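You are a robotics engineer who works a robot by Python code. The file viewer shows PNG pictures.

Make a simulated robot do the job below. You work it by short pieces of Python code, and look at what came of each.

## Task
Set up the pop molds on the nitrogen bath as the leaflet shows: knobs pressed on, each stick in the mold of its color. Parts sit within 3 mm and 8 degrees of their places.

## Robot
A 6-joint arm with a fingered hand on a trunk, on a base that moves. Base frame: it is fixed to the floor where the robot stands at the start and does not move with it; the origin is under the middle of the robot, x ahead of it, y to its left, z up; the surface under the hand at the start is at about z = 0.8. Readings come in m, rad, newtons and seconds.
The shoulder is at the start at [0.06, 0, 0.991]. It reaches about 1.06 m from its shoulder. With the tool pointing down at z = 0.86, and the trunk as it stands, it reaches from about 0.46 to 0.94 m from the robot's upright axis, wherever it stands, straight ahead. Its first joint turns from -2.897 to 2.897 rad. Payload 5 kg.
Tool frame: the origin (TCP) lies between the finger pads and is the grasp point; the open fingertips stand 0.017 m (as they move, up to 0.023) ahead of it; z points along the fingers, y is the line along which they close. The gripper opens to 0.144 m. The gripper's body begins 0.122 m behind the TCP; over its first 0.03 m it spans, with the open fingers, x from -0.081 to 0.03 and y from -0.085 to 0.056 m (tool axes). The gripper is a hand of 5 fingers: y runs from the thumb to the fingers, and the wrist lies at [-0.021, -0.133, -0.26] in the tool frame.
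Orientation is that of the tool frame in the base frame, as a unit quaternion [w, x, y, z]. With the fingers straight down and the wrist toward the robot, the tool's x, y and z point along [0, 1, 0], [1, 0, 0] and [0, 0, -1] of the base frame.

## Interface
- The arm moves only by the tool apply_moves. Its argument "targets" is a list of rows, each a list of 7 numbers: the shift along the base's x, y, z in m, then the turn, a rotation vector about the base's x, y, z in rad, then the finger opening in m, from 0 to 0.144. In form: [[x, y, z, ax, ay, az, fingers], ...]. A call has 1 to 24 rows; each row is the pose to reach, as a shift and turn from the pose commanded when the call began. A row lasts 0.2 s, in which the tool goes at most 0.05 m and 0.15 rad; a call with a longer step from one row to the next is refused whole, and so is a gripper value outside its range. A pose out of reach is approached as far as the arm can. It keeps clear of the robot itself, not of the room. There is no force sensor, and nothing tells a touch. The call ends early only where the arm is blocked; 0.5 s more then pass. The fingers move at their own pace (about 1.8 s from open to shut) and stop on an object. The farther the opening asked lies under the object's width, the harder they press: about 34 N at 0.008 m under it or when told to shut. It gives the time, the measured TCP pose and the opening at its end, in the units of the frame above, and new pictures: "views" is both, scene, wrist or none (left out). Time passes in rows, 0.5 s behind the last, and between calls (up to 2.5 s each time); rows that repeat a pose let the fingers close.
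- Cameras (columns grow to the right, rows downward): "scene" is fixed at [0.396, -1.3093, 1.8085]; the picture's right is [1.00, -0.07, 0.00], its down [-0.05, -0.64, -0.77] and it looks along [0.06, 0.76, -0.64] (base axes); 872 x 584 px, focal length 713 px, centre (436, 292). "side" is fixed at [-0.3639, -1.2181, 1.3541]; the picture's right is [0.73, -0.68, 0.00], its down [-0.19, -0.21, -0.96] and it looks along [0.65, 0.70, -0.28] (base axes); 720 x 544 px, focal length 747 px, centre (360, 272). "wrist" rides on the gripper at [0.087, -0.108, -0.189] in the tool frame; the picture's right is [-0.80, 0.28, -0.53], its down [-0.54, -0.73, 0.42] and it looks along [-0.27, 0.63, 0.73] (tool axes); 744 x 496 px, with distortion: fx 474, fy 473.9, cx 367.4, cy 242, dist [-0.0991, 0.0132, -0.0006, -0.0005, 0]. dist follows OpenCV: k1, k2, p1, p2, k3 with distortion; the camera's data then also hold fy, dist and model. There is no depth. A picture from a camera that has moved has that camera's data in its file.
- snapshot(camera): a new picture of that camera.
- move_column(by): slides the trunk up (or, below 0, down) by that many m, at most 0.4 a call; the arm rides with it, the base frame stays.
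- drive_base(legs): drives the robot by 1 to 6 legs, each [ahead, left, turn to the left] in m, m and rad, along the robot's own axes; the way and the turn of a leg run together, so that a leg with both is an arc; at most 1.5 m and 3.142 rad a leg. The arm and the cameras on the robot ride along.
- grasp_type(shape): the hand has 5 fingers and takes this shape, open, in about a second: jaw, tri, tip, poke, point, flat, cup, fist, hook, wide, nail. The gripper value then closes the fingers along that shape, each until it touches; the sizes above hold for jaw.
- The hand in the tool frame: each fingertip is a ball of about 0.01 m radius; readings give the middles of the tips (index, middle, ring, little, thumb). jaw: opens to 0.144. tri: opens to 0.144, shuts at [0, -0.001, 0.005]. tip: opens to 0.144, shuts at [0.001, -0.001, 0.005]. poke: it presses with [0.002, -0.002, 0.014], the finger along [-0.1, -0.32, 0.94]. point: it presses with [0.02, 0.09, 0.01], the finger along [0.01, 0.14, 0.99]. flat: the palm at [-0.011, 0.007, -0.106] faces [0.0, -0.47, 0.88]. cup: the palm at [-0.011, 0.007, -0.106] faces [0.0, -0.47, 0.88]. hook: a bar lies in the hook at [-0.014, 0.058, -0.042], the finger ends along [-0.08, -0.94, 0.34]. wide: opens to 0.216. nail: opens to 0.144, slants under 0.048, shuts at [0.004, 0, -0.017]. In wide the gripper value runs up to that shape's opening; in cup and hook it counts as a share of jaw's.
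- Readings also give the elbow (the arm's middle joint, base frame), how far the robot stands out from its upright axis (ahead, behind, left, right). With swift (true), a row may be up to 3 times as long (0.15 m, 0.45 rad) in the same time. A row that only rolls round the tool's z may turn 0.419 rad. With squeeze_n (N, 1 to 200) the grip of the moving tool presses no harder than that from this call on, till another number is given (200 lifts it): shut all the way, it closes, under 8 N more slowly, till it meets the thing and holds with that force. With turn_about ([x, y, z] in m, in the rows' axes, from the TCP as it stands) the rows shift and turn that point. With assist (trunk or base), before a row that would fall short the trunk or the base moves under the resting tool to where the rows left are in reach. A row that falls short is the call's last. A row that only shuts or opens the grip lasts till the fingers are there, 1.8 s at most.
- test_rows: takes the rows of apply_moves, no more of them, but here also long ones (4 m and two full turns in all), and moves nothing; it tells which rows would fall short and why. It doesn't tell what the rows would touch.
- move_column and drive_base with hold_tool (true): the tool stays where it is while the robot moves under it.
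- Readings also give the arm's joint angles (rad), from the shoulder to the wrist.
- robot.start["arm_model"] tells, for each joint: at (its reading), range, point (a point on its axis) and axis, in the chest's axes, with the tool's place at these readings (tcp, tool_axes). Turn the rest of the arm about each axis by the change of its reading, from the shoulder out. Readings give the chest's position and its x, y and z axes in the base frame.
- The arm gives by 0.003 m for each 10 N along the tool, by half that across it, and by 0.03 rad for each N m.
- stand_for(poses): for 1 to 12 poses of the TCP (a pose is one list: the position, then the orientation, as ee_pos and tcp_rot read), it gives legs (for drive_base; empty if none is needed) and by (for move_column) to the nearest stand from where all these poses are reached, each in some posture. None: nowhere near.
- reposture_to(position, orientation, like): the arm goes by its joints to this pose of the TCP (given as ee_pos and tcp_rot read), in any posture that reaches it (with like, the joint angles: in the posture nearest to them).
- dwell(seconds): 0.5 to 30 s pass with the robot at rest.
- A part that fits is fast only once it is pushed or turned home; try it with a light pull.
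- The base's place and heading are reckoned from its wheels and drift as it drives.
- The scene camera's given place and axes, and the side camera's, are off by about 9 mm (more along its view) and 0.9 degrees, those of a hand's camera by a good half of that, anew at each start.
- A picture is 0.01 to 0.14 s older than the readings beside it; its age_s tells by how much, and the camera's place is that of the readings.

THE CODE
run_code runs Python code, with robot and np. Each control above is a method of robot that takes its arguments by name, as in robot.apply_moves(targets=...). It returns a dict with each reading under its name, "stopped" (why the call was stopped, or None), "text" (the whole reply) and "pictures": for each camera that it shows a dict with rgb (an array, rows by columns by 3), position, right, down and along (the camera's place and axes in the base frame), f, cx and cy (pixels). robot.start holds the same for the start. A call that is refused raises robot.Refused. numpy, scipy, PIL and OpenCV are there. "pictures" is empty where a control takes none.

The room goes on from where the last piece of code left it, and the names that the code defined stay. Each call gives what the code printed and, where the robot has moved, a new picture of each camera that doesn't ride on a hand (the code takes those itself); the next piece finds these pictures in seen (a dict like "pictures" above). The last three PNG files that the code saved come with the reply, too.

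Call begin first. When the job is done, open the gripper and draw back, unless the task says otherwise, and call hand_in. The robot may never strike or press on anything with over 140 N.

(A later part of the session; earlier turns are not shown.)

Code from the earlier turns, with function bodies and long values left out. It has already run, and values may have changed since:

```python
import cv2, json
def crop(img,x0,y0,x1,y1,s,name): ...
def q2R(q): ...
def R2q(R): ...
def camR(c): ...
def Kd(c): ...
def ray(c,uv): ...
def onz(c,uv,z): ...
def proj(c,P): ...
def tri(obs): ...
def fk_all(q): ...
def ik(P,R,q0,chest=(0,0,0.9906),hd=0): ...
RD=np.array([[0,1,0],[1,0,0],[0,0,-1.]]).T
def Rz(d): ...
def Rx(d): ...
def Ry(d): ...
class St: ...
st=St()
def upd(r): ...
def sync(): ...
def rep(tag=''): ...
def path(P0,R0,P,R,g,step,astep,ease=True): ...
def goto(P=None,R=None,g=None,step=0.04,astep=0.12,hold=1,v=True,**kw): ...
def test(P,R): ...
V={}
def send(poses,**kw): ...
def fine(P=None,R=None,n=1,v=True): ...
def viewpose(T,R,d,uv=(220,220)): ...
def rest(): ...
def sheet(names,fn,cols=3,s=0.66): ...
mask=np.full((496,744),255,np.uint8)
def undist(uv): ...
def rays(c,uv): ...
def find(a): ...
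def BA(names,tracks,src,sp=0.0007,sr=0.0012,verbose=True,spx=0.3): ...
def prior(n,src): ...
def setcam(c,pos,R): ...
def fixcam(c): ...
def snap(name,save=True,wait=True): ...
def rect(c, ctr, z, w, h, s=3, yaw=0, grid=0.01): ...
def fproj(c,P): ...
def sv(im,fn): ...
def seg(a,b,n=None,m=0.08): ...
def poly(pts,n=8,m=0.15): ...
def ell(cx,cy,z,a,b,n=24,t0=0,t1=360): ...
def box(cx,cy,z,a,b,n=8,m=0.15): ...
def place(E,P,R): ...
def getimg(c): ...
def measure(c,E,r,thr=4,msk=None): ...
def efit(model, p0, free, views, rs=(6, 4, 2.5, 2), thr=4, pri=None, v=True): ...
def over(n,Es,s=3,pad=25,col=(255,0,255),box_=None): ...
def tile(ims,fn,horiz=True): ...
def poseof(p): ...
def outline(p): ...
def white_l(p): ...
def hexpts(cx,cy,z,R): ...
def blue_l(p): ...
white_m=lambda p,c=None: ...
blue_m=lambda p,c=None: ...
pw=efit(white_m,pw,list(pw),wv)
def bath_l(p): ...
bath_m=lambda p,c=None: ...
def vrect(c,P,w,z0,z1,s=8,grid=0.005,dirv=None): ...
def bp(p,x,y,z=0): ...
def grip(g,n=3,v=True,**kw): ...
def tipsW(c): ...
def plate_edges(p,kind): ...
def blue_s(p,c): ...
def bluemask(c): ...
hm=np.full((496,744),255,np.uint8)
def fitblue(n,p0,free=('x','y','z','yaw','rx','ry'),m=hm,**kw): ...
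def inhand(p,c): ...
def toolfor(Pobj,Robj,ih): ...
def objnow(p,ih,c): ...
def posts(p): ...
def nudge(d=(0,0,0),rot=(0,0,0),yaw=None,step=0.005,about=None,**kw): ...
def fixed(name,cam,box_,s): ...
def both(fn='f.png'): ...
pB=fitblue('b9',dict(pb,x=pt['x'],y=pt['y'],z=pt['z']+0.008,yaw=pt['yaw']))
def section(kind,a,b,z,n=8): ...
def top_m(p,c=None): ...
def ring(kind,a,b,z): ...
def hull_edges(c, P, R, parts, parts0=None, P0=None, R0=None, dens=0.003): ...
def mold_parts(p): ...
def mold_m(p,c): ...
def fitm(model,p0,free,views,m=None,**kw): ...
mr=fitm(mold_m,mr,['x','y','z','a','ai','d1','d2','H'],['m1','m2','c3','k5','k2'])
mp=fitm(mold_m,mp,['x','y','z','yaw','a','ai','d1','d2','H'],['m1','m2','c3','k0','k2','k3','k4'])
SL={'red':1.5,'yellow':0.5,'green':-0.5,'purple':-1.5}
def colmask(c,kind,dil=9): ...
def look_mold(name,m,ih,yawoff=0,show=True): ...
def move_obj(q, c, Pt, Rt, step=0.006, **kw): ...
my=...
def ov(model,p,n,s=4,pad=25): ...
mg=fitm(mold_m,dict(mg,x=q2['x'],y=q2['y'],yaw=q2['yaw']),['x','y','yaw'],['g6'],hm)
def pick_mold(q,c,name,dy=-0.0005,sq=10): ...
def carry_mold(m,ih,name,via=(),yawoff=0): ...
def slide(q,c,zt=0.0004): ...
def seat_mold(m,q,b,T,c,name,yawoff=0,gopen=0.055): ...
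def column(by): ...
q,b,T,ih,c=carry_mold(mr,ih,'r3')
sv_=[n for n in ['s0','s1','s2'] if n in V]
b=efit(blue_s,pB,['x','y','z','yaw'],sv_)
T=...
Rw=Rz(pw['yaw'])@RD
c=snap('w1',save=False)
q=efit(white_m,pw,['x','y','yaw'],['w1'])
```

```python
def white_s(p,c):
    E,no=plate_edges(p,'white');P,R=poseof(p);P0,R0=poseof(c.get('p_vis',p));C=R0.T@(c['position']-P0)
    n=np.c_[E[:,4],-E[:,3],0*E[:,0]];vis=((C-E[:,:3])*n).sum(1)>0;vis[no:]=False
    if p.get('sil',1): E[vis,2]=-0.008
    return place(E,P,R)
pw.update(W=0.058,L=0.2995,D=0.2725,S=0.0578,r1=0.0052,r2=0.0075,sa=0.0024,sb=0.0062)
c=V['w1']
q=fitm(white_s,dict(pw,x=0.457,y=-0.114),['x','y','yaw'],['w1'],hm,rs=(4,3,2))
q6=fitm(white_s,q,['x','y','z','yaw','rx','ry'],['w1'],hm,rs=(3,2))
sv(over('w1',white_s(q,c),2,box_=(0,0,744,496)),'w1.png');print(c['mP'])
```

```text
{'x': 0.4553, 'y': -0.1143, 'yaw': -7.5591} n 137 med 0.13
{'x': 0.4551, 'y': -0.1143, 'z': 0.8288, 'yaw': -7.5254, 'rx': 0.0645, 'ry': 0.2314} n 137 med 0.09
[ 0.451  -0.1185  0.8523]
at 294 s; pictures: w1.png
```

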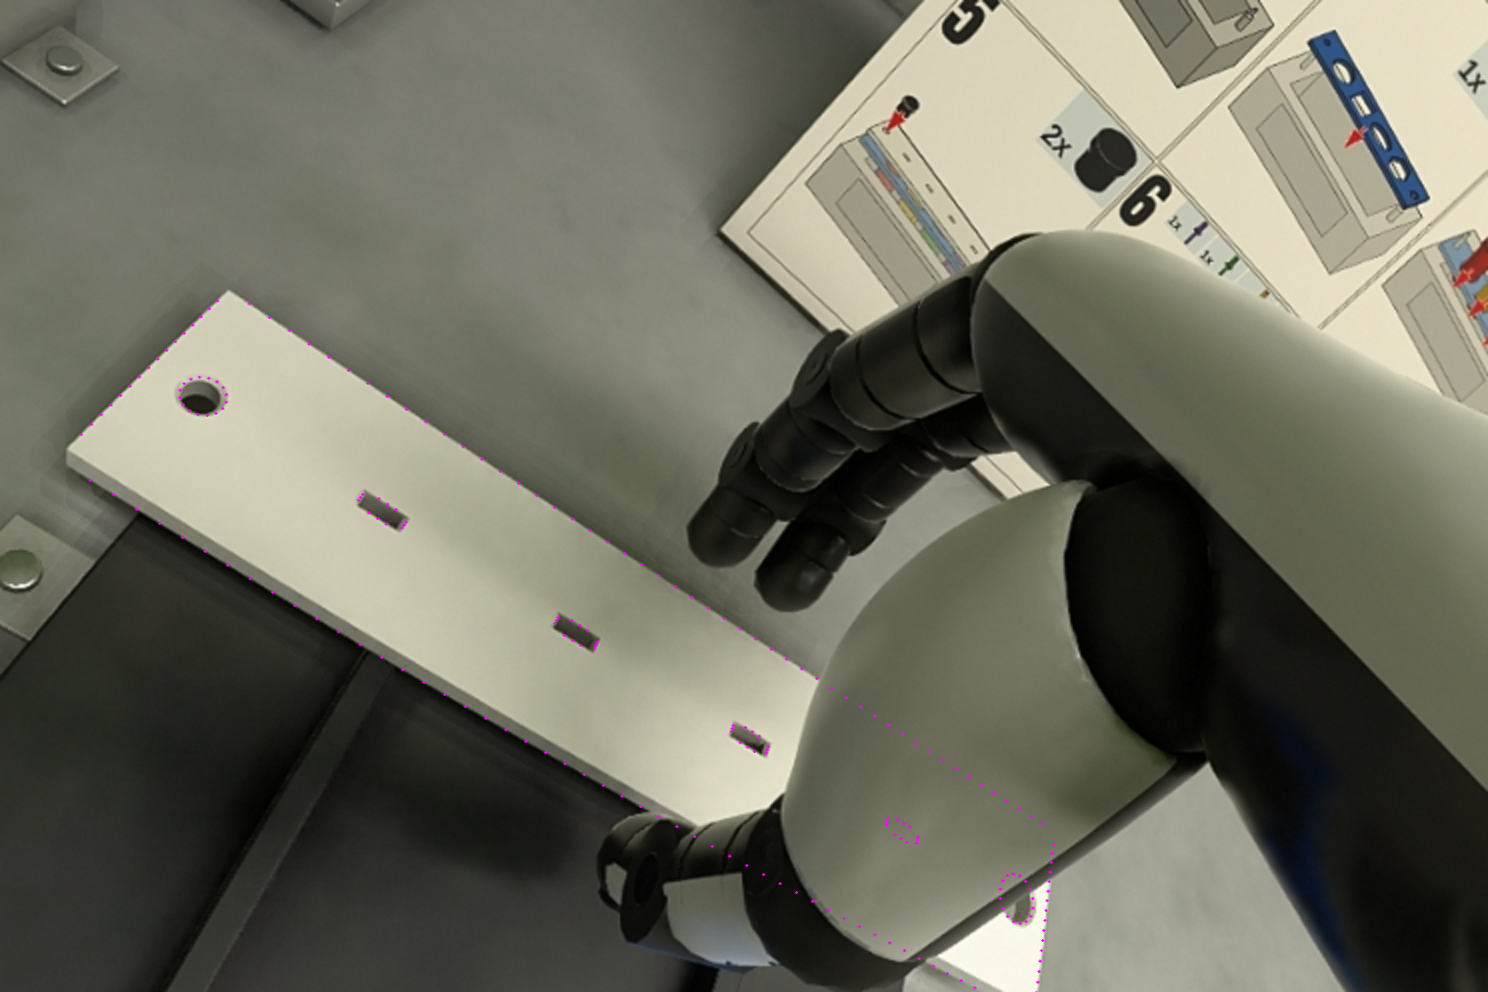

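```python
st.P=c['mP'].copy();st.R=c['mR'].copy()
goto((q['x'],q['y'],0.852),Rz(q['yaw'])@RD,v=False)
goto((q['x']+0.0003,q['y'],0.8292),step=0.008)
grip(0.0,n=5,squeeze_n=18)
goto(st.P+[0,0,0.02],step=0.006); c=snap('w2',save=False)
q2=fitm(white_s,dict(q,z=q['z']+0.02),['x','y','z','yaw','rx','ry'],['w2'],hm)
ih=inhand(q2,c);print(ih)
sv(over('w2',white_s(q2,c),2,box_=(0,0,744,496)),'w2.png')
```

```text
t 296.6 P [ 0.4549 -0.1132  0.8293] dP mm [-0.7  1.1  0.1] dR deg [-0.02 -0.32  0.18] w 0.0691 q [ 0.45 -0.12  0.    2.13  0.23  0.62 -0.75] stop None
grip 0.0 -> 0.0512 [[0.012, 0.0357, 0.0061], [-0.0119, 0.0358, 0.0044], [-0.0357, -0.0077, -0.0924], [-0.0515, -0.0081, -0.0994], [-0.0002, -0.0382, 0.0037]]
 t 300.3 P [ 0.4559 -0.1134  0.8496] dP mm [0.3 0.9 0.4] dR deg [-0.02 -0.32  0.18] w 0.051 q [ 0.45 -0.14  0.    2.1   0.18  0.67 -0.73] stop None
{'x': 0.4538, 'y': -0.1134, 'z': 0.8484, 'yaw': -7.5223, 'rx': -0.5122, 'ry': 0.3886} n 129 med 0.12
(array([-0.0004, -0.0015,  0.0011]), array([[-0.0016,  1.    ,  0.0093],
       [ 0.9999,  0.0015,  0.0105],
       [ 0.0105,  0.0093, -0.9999]]))
at 301 s; pictures: scene, side, w2.png
```

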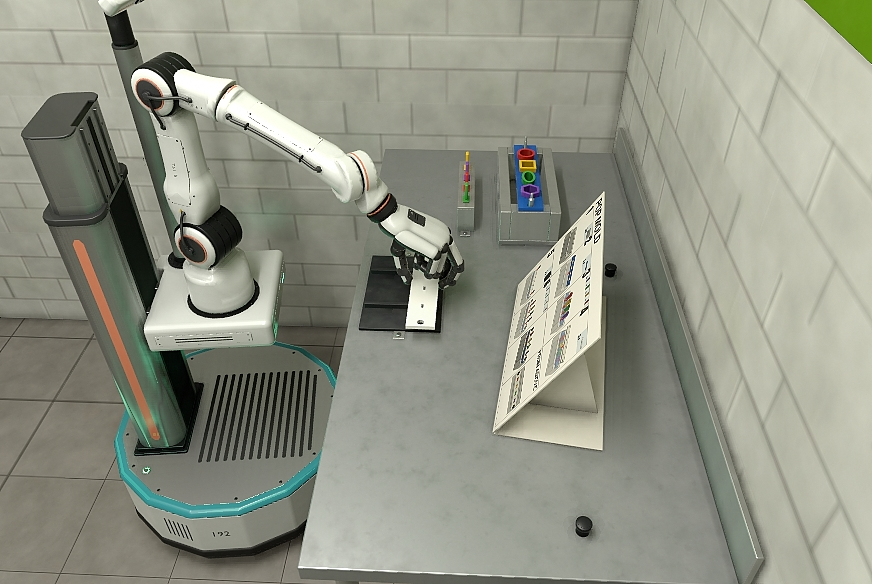

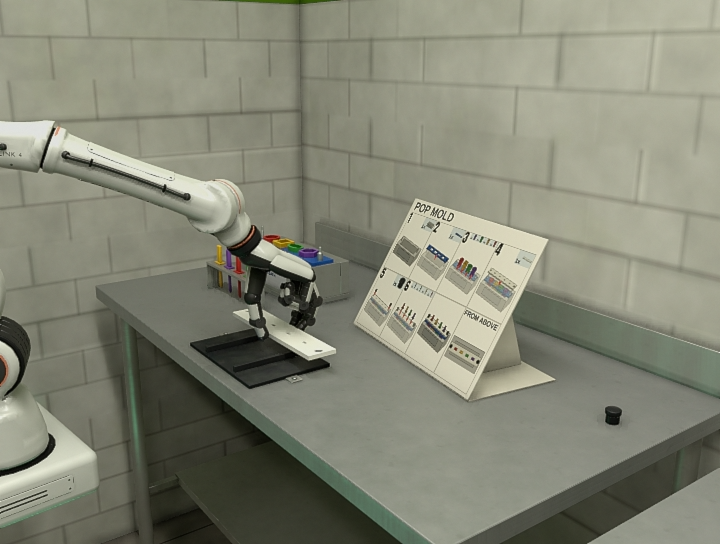

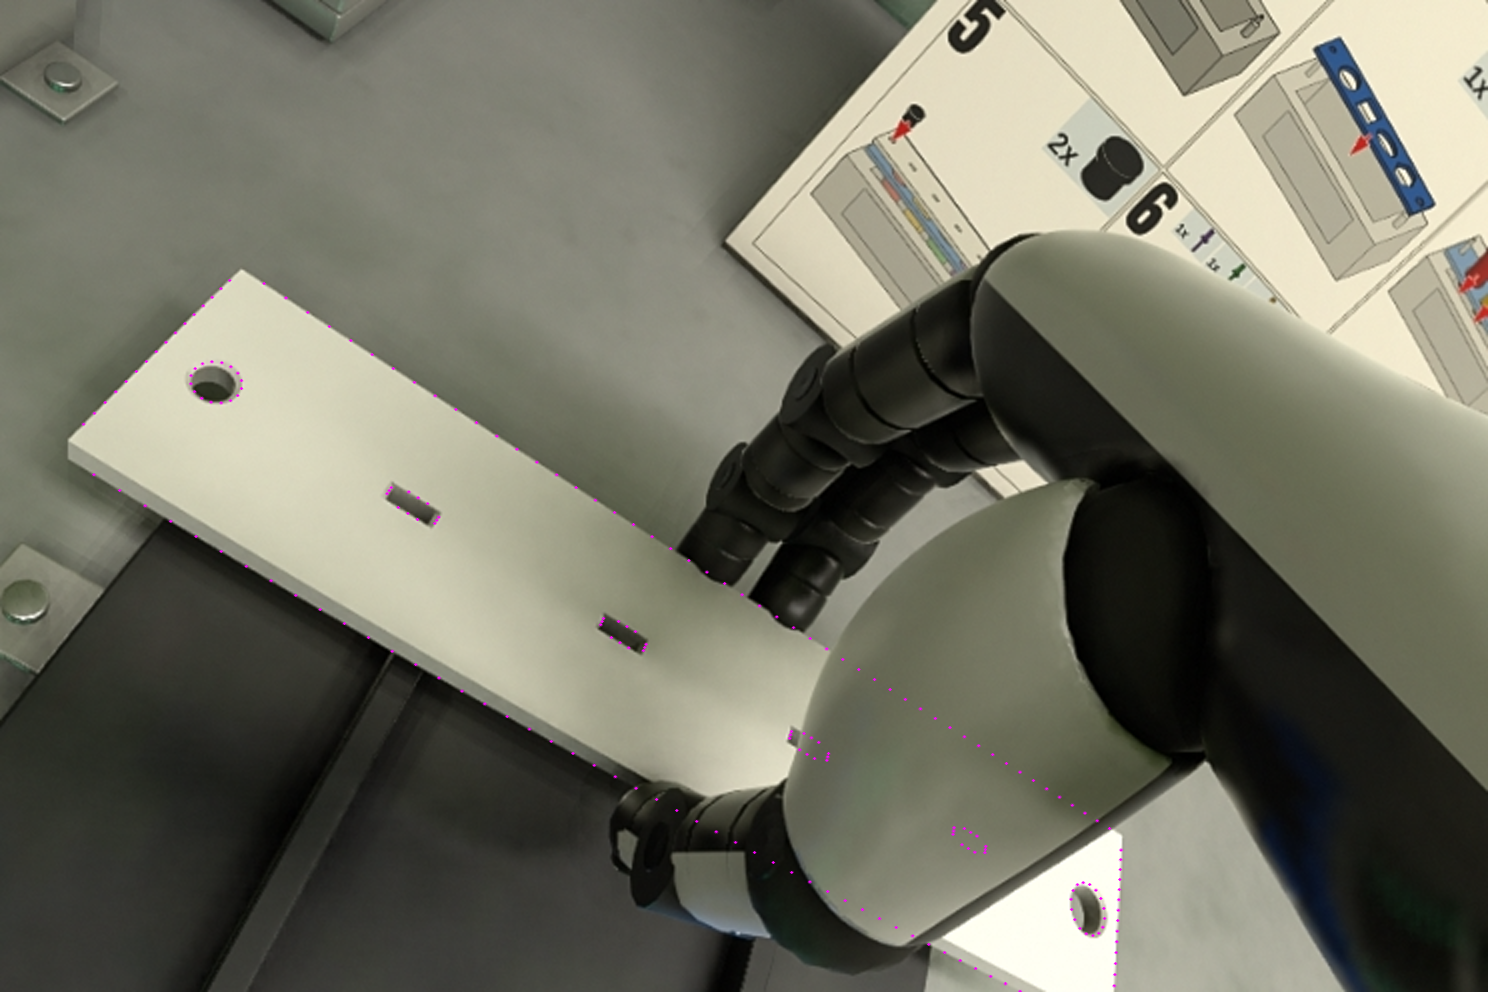

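```python
pB.update(x=0.7268,y=0.2087,z=0.9025,yaw=-6.88)
goto(st.P+[0.0,0.02,0.13],step=0.025,v=False)
P,R=toolfor((pB['x'],pB['y'],0.98),Rz(pB['yaw']),ih)
goto((0.56,0.12,0.98),R,step=0.03,v=False)
goto(P,R,step=0.03,v=False)
goto(P-[0,0,0.027],step=0.01)
def polymask(c,pts,dil):
    m=np.zeros((496,744),np.uint8);uv=fproj(c,pts);cv2.fillConvexPoly(m,cv2.convexHull(uv.astype(np.int32)),255);return cv2.dilate(m,np.ones((dil,dil)))
def look_lid(name,ih):
    c=snap(name,save=False)
    q=fitm(white_s,objnow(pw,ih,c),['x','y','z','yaw','rx','ry'],[name],hm,rs=(3,2,2))
    occ=polymask(c,np.array([bp(q,i*0.029,j*0.15,k) for i in(-1,1) for j in (-1,1) for k in (0,-0.008)]),7)
    for k in SL: occ|=colmask(c,k,7)
    b=fitblue(name,pB,('x','y','yaw'),m=((hm>0)&(occ==0)).astype(np.uint8)*255,rs=(5,3,2))
    print('lid-blue',(Rz(b['yaw']).T@(poseof(q)[0]-poseof(b)[0])*1000).round(1),'dyaw',round(q['yaw']-b['yaw'],2),'inhand',inhand(q,c)[0])
    c['p_vis']=q;E=white_s(q,c);c['p_vis']=b
    sv(over(name,np.vstack([E,blue_s(b,c)[:132]]),2,box_=(0,0,744,496)),name+'.png')
    return q,b,c
q,b,c=look_lid('w3',ih)
```

```text
t 310.5 P [0.7288 0.2111 0.9523] dP mm [ 0.5  2.2 -1.8] dR deg [-0.09 -0.09 -0.34] w 0.0516 q [-0.25  0.58  0.    0.92 -0.58  1.2   0.11] stop None
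{'x': 0.7282, 'y': 0.211, 'z': 0.9521, 'yaw': -7.0943, 'rx': 0.2971, 'ry': -7.0265} n 85 med 0.53
{'x': 0.7267, 'y': 0.21, 'yaw': -7.0054} n 24 med 0.05
lid-blue [ 1.4  1.1 49.6] dyaw -0.09 inhand [-0.0002 -0.0011  0.0005]
at 311 s; pictures: scene, side, w3.png
```

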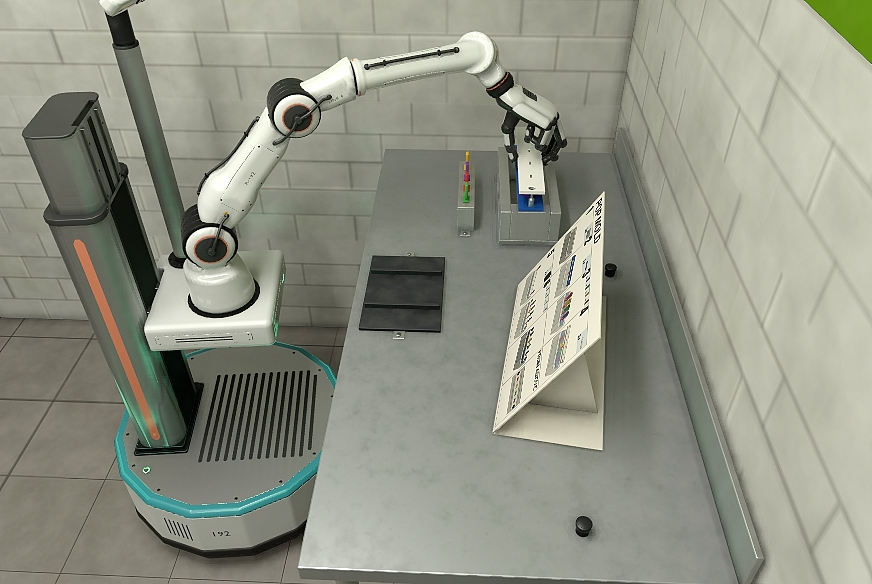

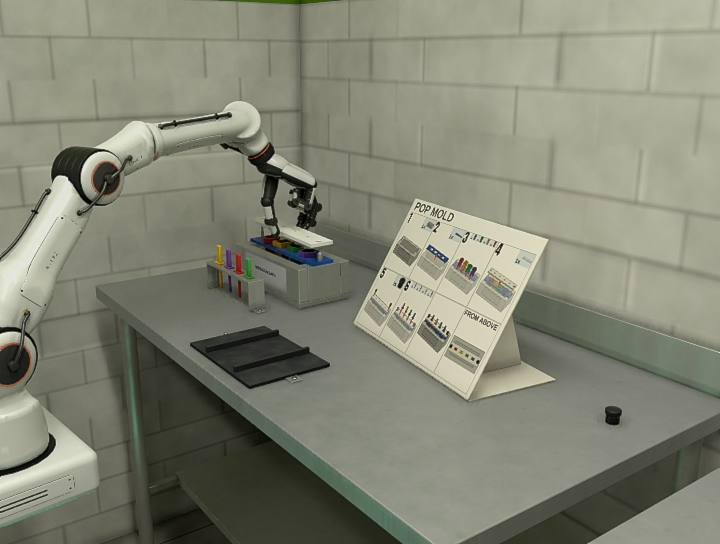

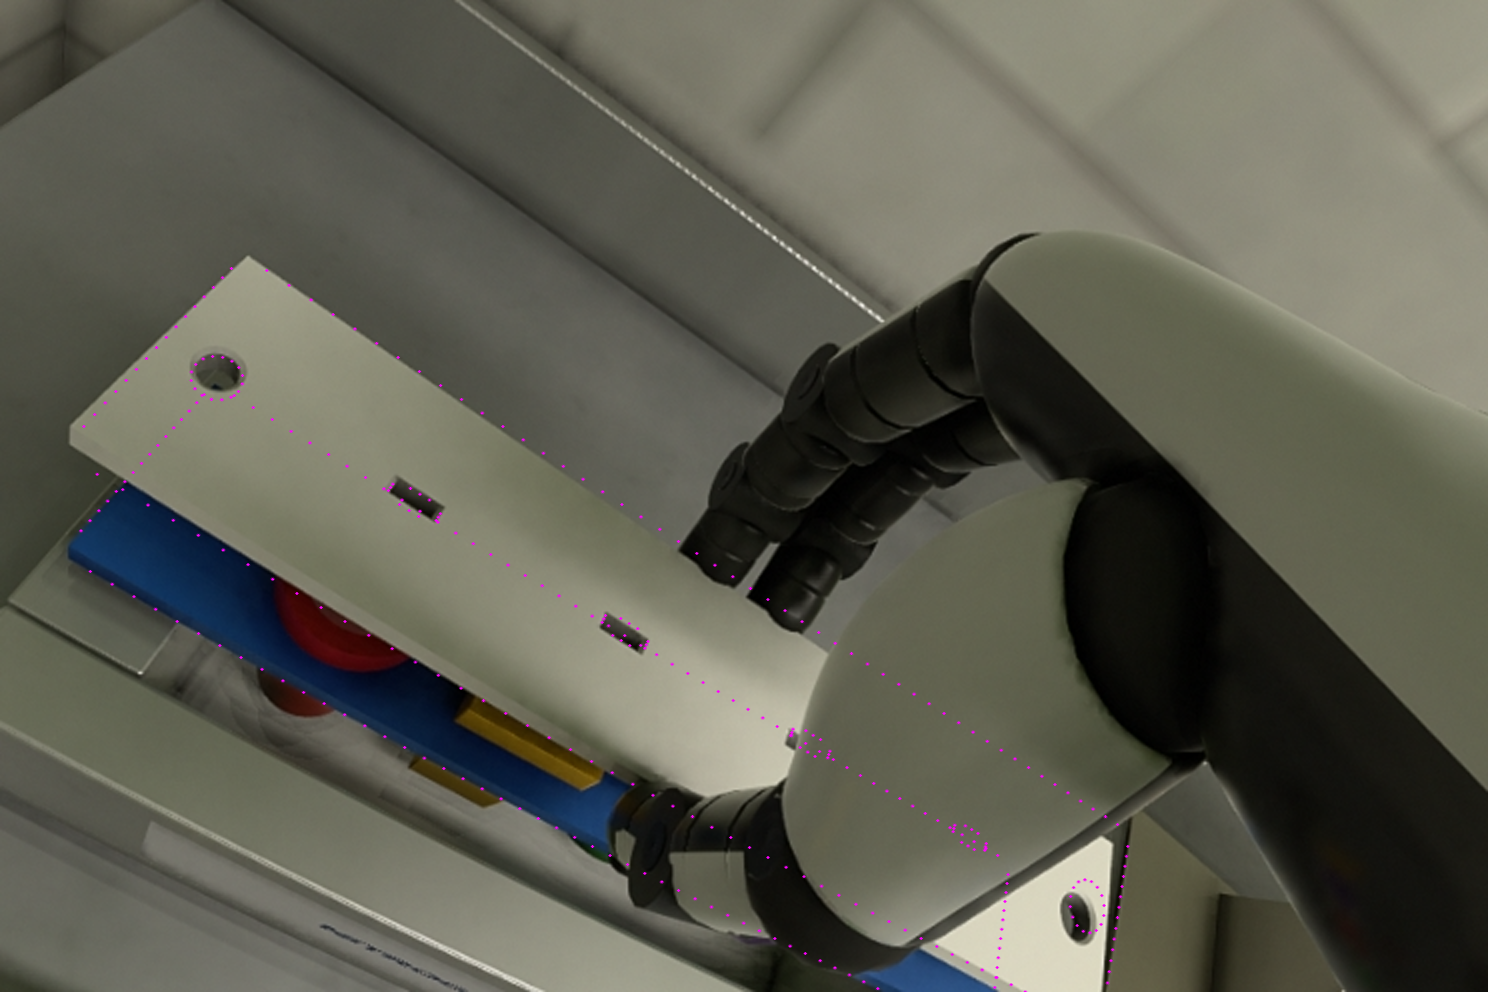

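```python
c=V['w3']
q=fitm(white_s,dict(objnow(pw,ih,c),rx=2.0,ry=0),['x','y','z','yaw','rx','ry'],['w3'],hm,rs=(5,3,2,2))
ih=inhand(q,c);print(ih)
sv(over('w3',white_s(q,c),2,box_=(0,0,744,496)),'w3.png')
print('lid-blue',(Rz(b['yaw']).T@(poseof(q)[0]-poseof(b)[0])*1000).round(1),'dyaw',round(q['yaw']-b['yaw'],2))
```

```text
{'x': 0.7273, 'y': 0.2111, 'z': 0.9515, 'yaw': -7.8642, 'rx': 1.4586, 'ry': -0.3941} n 127 med 0.12
(array([-0.0002, -0.002 ,  0.001 ]), array([[-0.0125,  0.9998, -0.0172],
       [ 0.9999,  0.0126,  0.0051],
       [ 0.0053, -0.0172, -0.9998]]))
lid-blue [ 0.5  1.2 49. ] dyaw -0.86
at 311 s; pictures: w3.png
```

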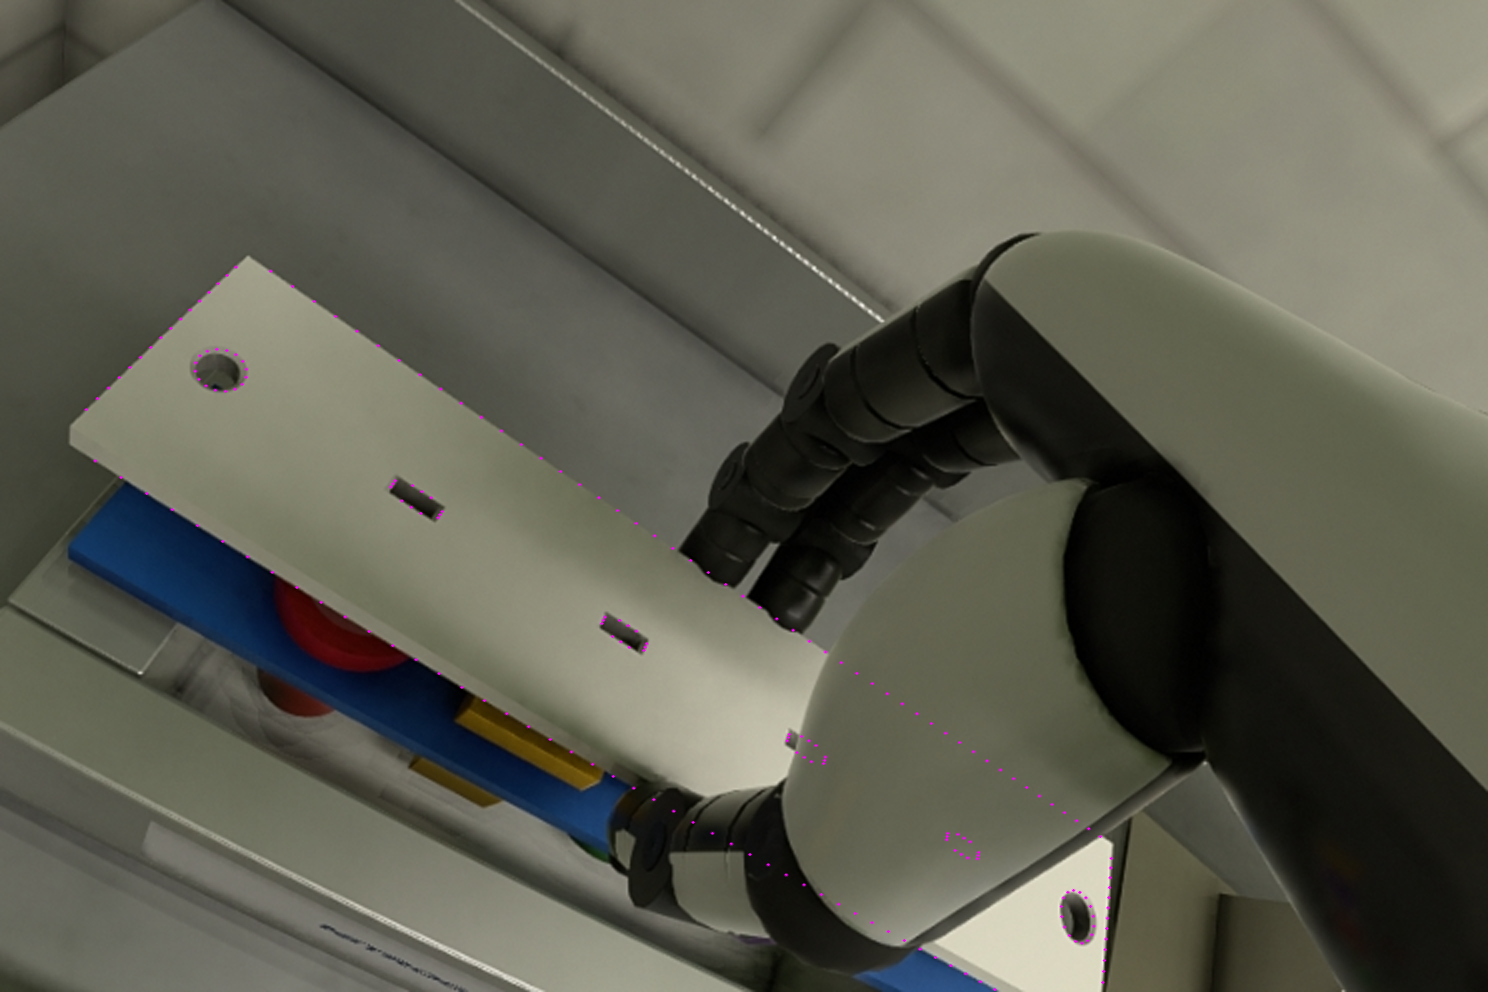

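```python
move_obj(q,c,(b['x'],b['y']-0.0002,0.9475),Rz(b['yaw']+0.1))
q,b,c=look_lid('w4',ih);ih=inhand(q,c)
```

```text
t 311.7 P [0.7297 0.2096 0.9484] dP mm [ 2.   2.  -1.7] dR deg [-0.12  0.06 -0.02] w 0.0516 q [-0.25  0.6   0.    0.91 -0.59  1.21  0.07] stop None
{'x': 0.728, 'y': 0.2094, 'z': 0.9471, 'yaw': -6.7216, 'rx': -0.2852, 'ry': 0.2331} n 127 med 0.12
{'x': 0.7271, 'y': 0.2094, 'yaw': -6.9848} n 20 med 0.05
lid-blue [ 0.9  0.1 44.6] dyaw 0.26 inhand [-0.0004 -0.0019  0.0011]
at 312 s; pictures: scene, side, w4.png
```

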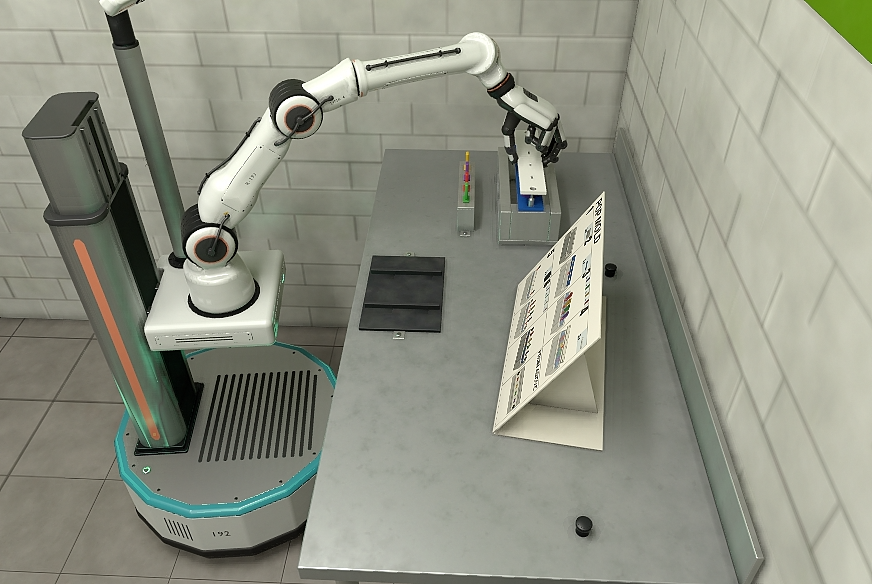

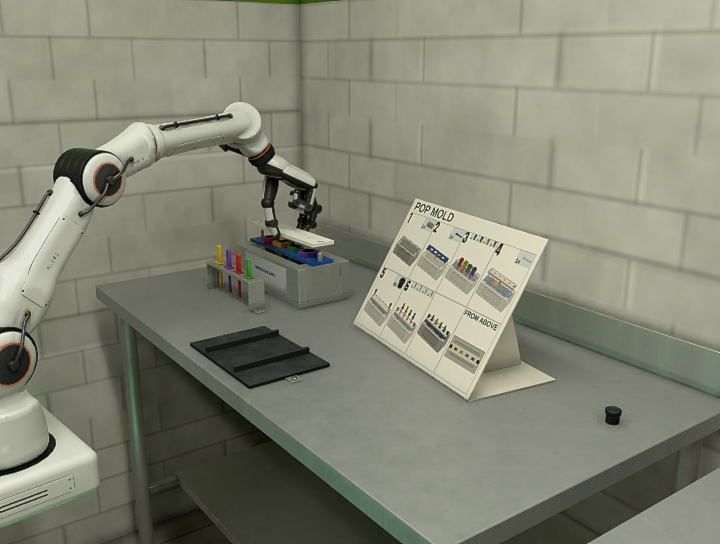

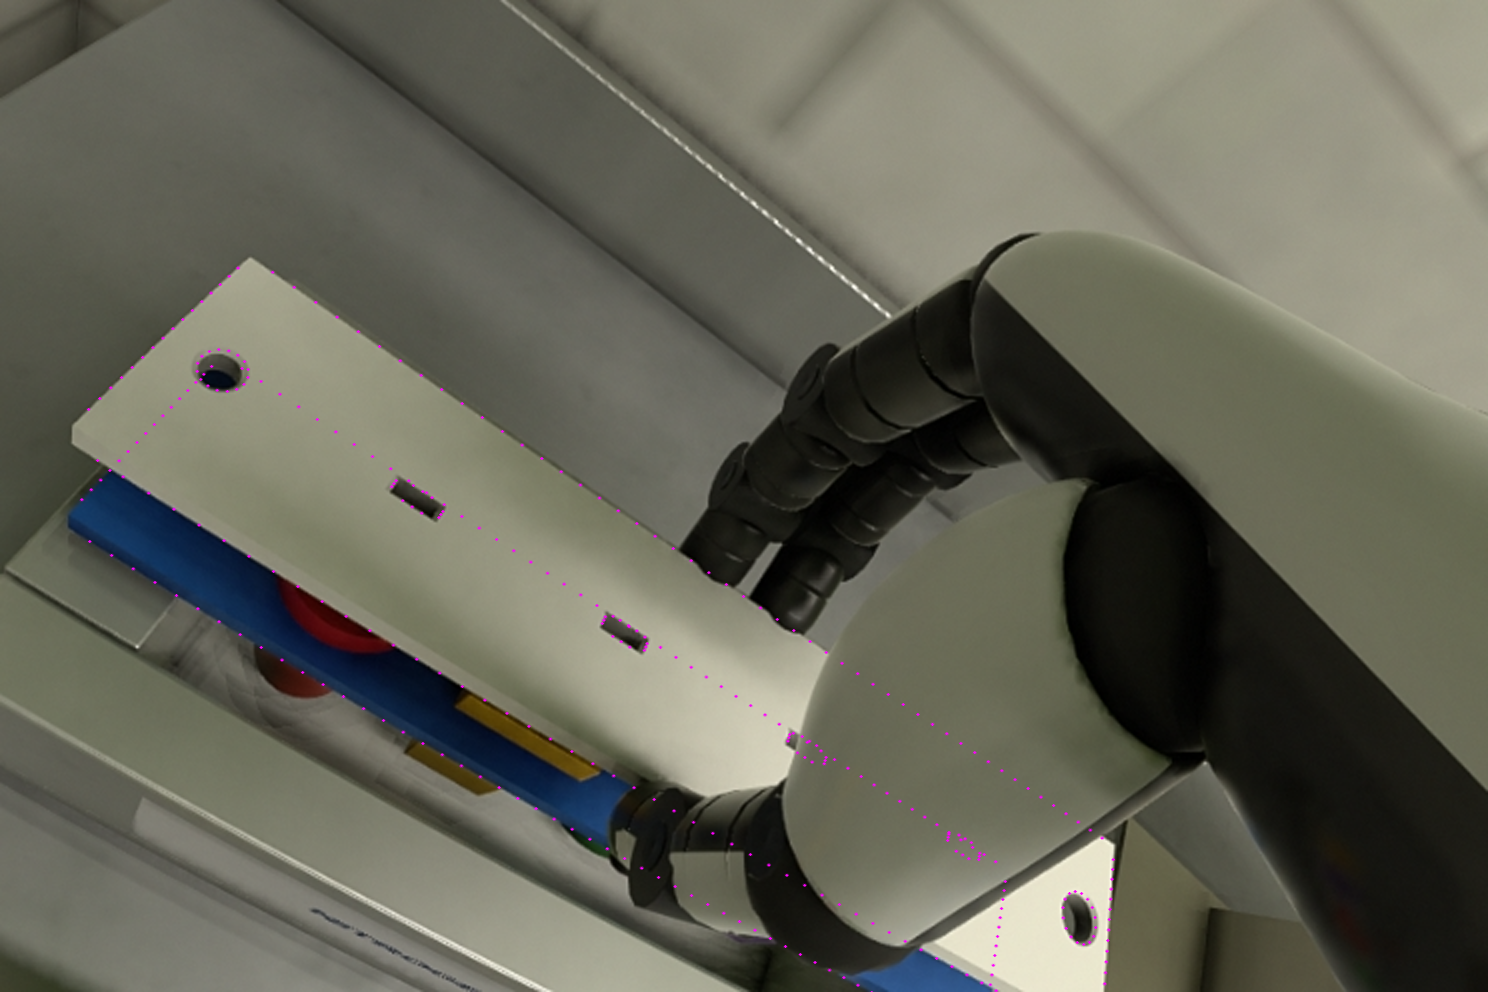

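```python
nudge((-0.0007,-0.0002,0),(0.2,0,-0.1),v=False)
nudge((0,0,-0.013),step=0.003)
q,b,c=look_lid('w5',ih)
tile([rect(c,(q['x'],q['y']),q['z'],0.36,0.1,4,q['yaw'])],'a.png',False);both()
```

```text
t 314.9 P [0.7268 0.2089 0.936 ] dP mm [-0.2  1.4 -1.1] dR deg [-0.08 -0.01 -0.08] w 0.0516 q [-0.25  0.58  0.    0.97 -0.58  1.16  0.1 ] stop None
{'x': 0.7243, 'y': 0.208, 'z': 0.9373, 'yaw': -7.7512, 'rx': 0.313, 'ry': -0.4057} n 84 med 0.31
{'x': 0.7269, 'y': 0.2105, 'yaw': -6.9652} n 19 med 0.08
lid-blue [-2.2 -2.8 34.8] dyaw -0.79 inhand [-0.0012 -0.0026 -0.0013]
at 315 s; pictures: scene, side, w5.png, a.png, f.png
```

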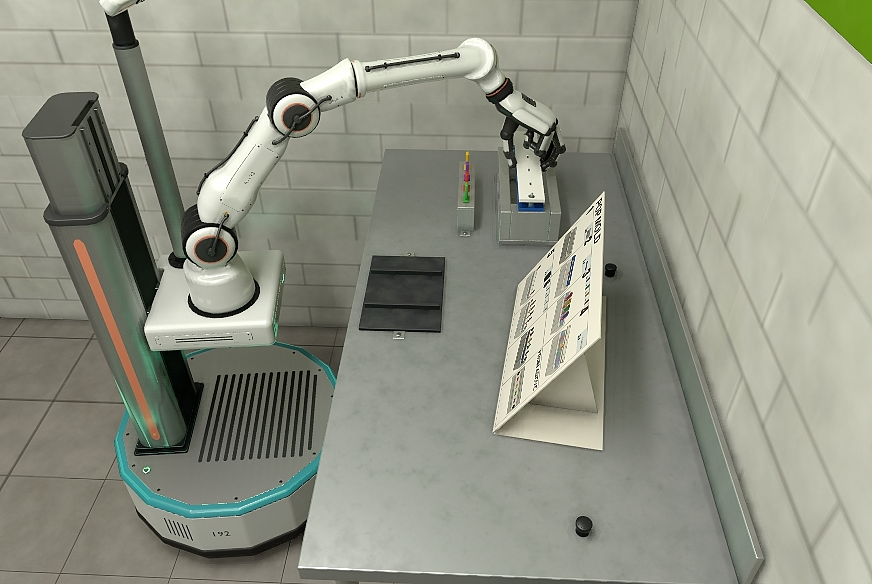

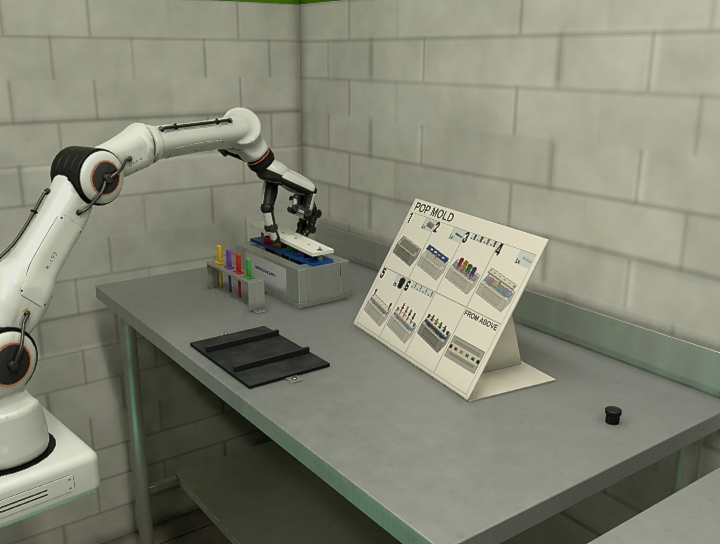

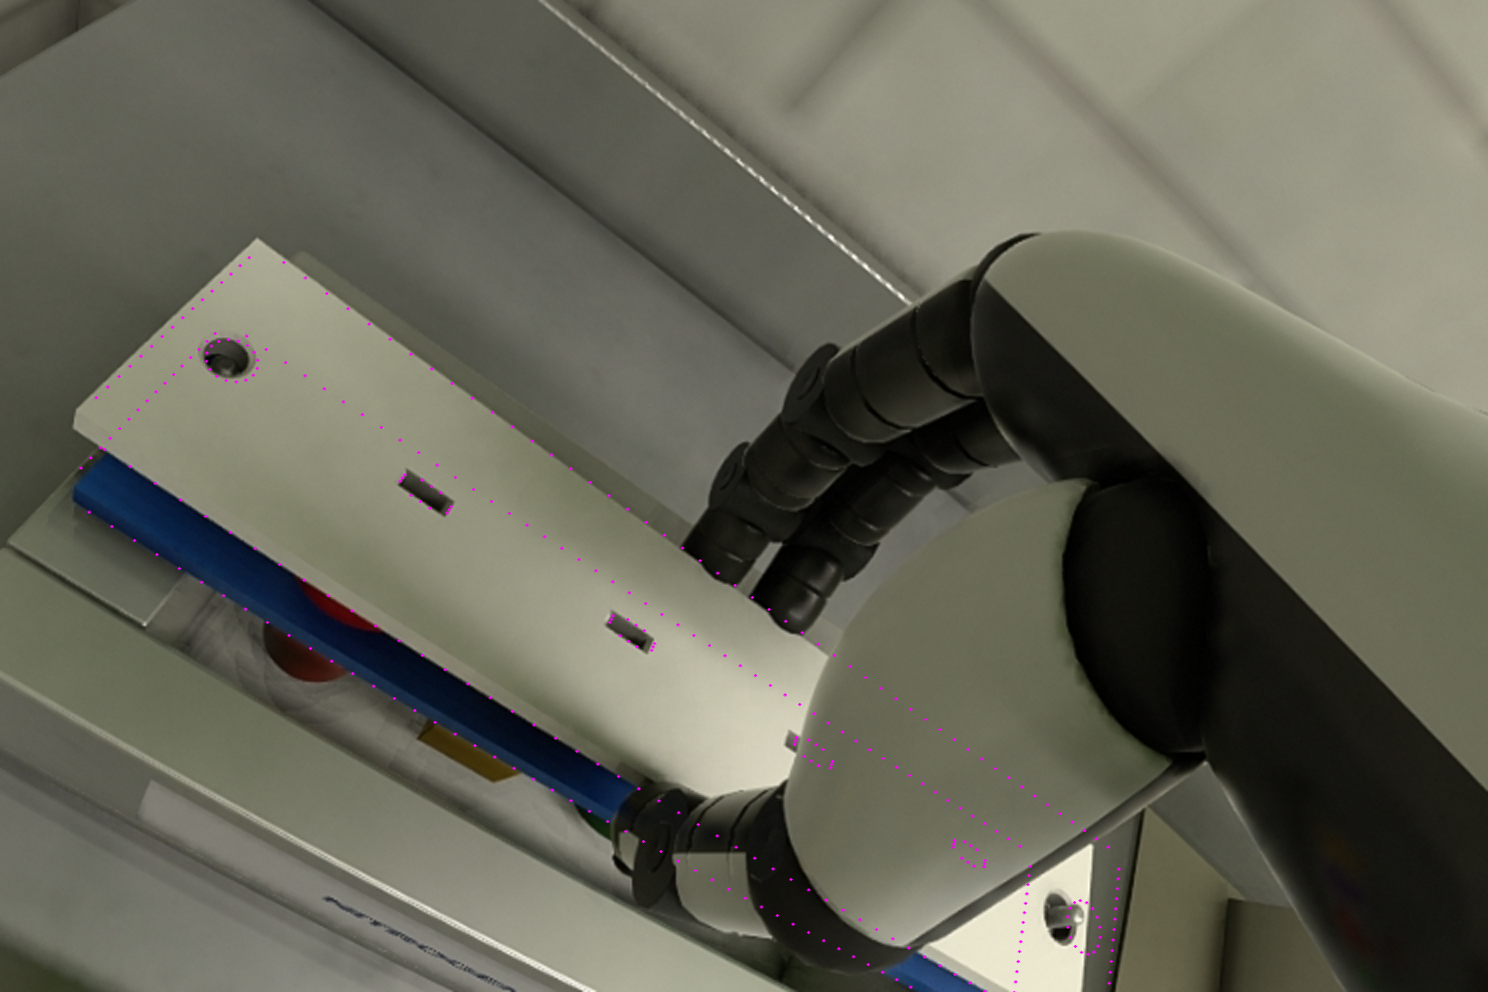

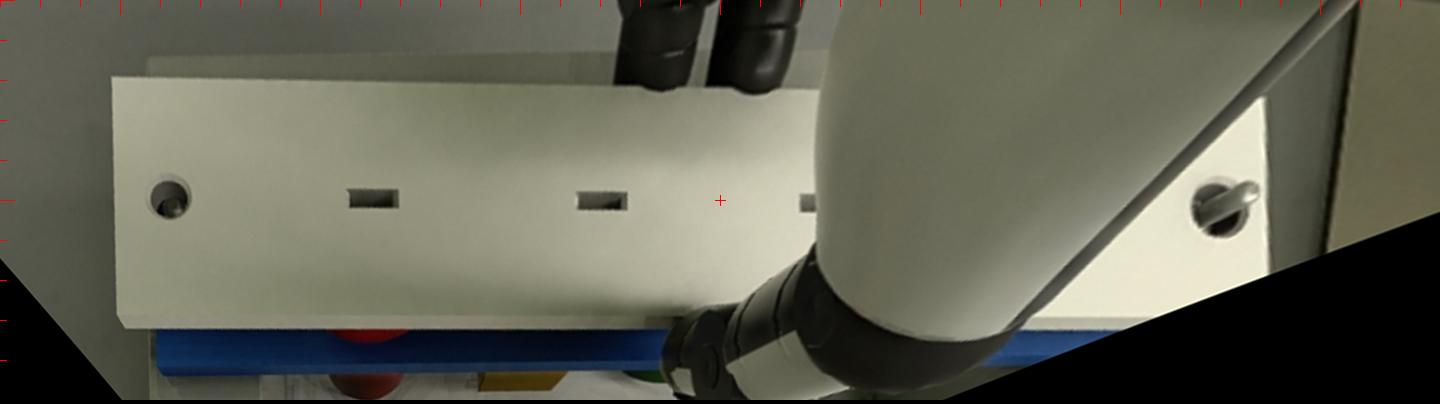

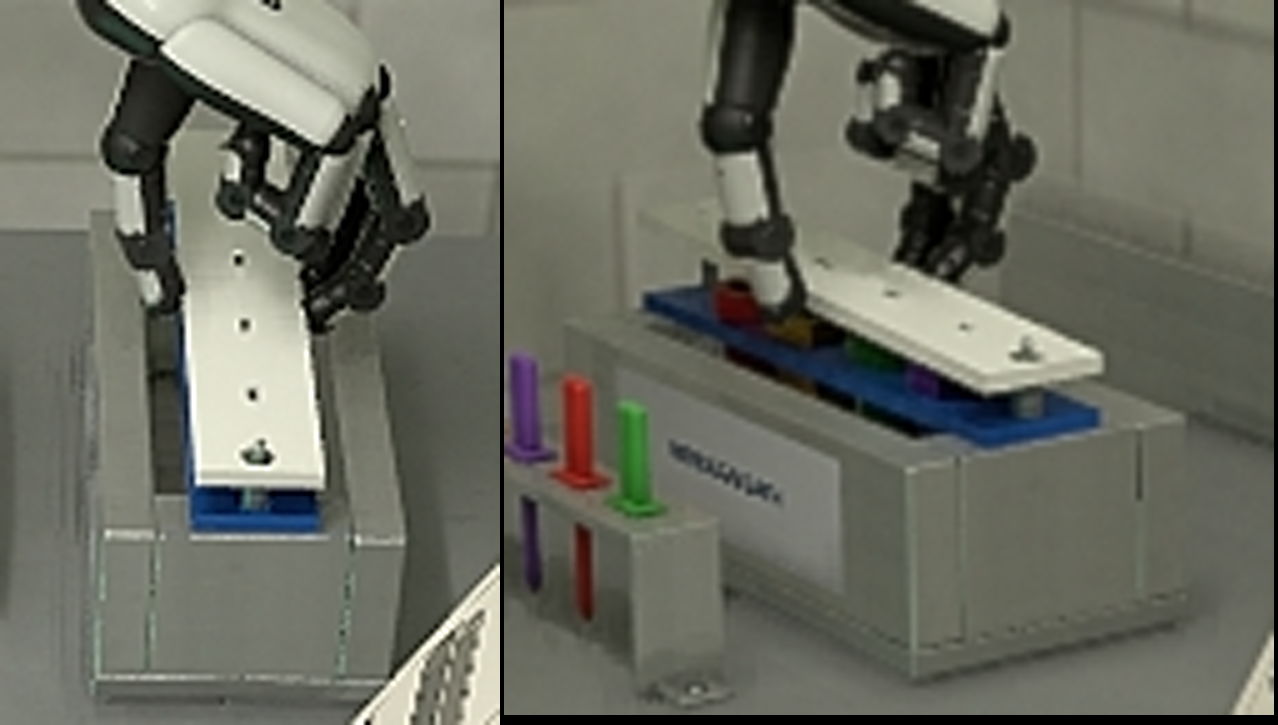

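```python
def refit(model,p0,name,alts,free=('x','y','z','yaw','rx','ry'),m=hm,rs=(5,3,2,2)):
    best=None
    for a in alts:
        p=dict(p0);p.update({k:p0[k]+v for k,v in a.items()})
        q=fitm(model,p,list(free),[name],m,rs=rs,v=False);c=V[name];c['p_vis']=q
        E=model(q,c);ok,uv,nn=measure(c,E,2);e=np.abs(((fproj(c,E[:,:3])-uv)*nn).sum(1));sc=(ok&(e<0.5)).sum()
        if best is None or sc>best[0]: best=(sc,q)
    print('score',best[0],{k:round(best[1][k],4) for k in free});V[name]['p_vis']=best[1];return best[1]
q=refit(white_s,objnow(pw,ih,c),'w5',[dict(rx=r) for r in (0,1.5,3,4.5)])
print(inhand(q,c))
def holes(q,b):
    for s in (1,-1):
        print('end',s,'hole bottom - post',(Rz(b['yaw']).T@(bp(q,0,s*0.1362,-0.008)-bp(b,0,s*0.1362))*1000).round(1))
holes(q,b)
E=white_s(q,c)
tile([over('w5',E,6,box_=(70,140,170,240)),over('w5',E,6,box_=(480,400,580,496))],'a.png')
```

```text
score 113 {'x': 0.7253, 'y': 0.2081, 'z': 0.9348, 'yaw': -6.5609, 'rx': 3.1396, 'ry': 0.2774}
(array([-0.001 , -0.0017,  0.0011]), array([[-0.0093,  0.9975, -0.0699],
       [ 0.9999,  0.0099,  0.0079],
       [ 0.0085, -0.0698, -0.9975]]))
end 1 hole bottom - post [-2.3 -2.4 31.8]
end -1 hole bottom - post [-0.3 -2.  16.9]
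at 315 s; pictures: a.png
```

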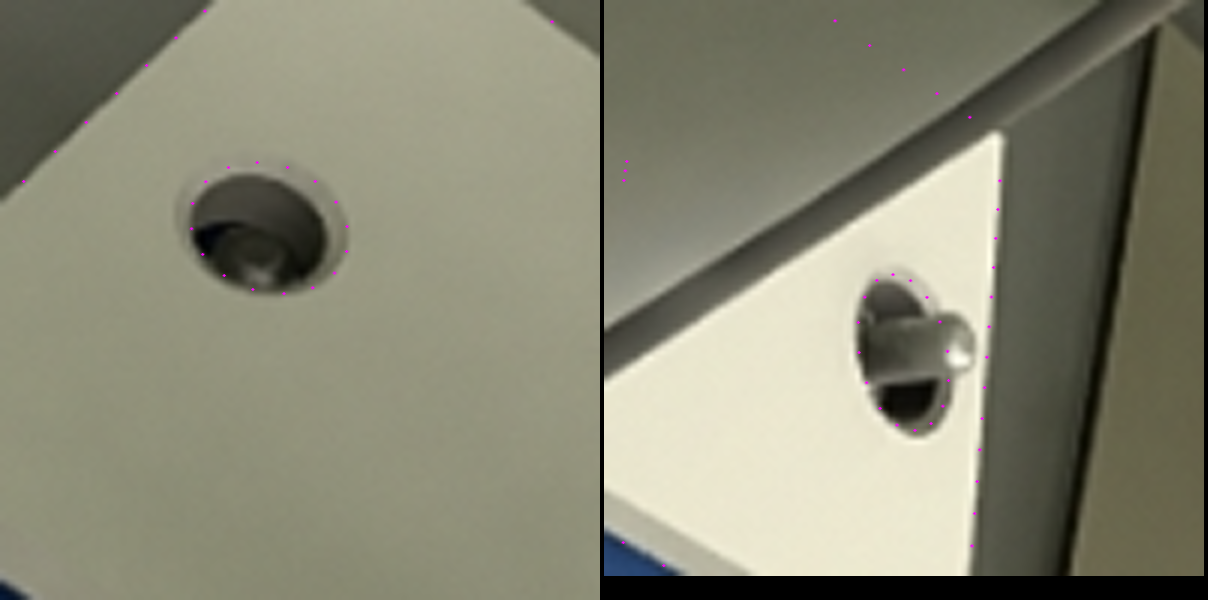

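```python
ih=inhand(q,c)
nudge((0.0011,0.0021,0),(0,0,-0.38))
def look_lid(name,ih):
    c=snap(name,save=False)
    q=refit(white_s,objnow(pw,ih,c),name,[dict(rx=r) for r in (-3,-1.5,0,1.5,3)])
    occ=polymask(c,np.array([bp(q,i*0.029,j*0.15,k) for i in(-1,1) for j in (-1,1) for k in (0,-0.008)]),7)
    for k in SL: occ|=colmask(c,k,7)
    b=fitblue(name,pB,('x','y','yaw'),m=((hm>0)&(occ==0)).astype(np.uint8)*255,rs=(5,3,2))
    holes(q,b);c['p_vis']=q;E=white_s(q,c)
    tile([over(name,E,5,box_=(20,120,170,280)),over(name,E,6,box_=(480,400,580,496))],'a.png')
    return q,b,c
q,b,c=look_lid('w6',ih)
```

```text
t 316.0 P [0.7284 0.2117 0.9365] dP mm [ 0.1  2.2 -0.6] dR deg [-0.24 -0.    0.14] w 0.0516 q [-0.25  0.59  0.    0.95 -0.59  1.18  0.1 ] stop None
score 111 {'x': 0.7265, 'y': 0.2105, 'z': 0.9355, 'yaw': -6.37, 'rx': 0.5083, 'ry': 0.2464}
{'x': 0.7256, 'y': 0.2098, 'yaw': -7.0295} n 28 med 0.11
end 1 hole bottom - post [-0.8  0.9 26.2]
end -1 hole bottom - post [ 2.3  0.9 23.8]
at 316 s; pictures: scene, side, a.png
```

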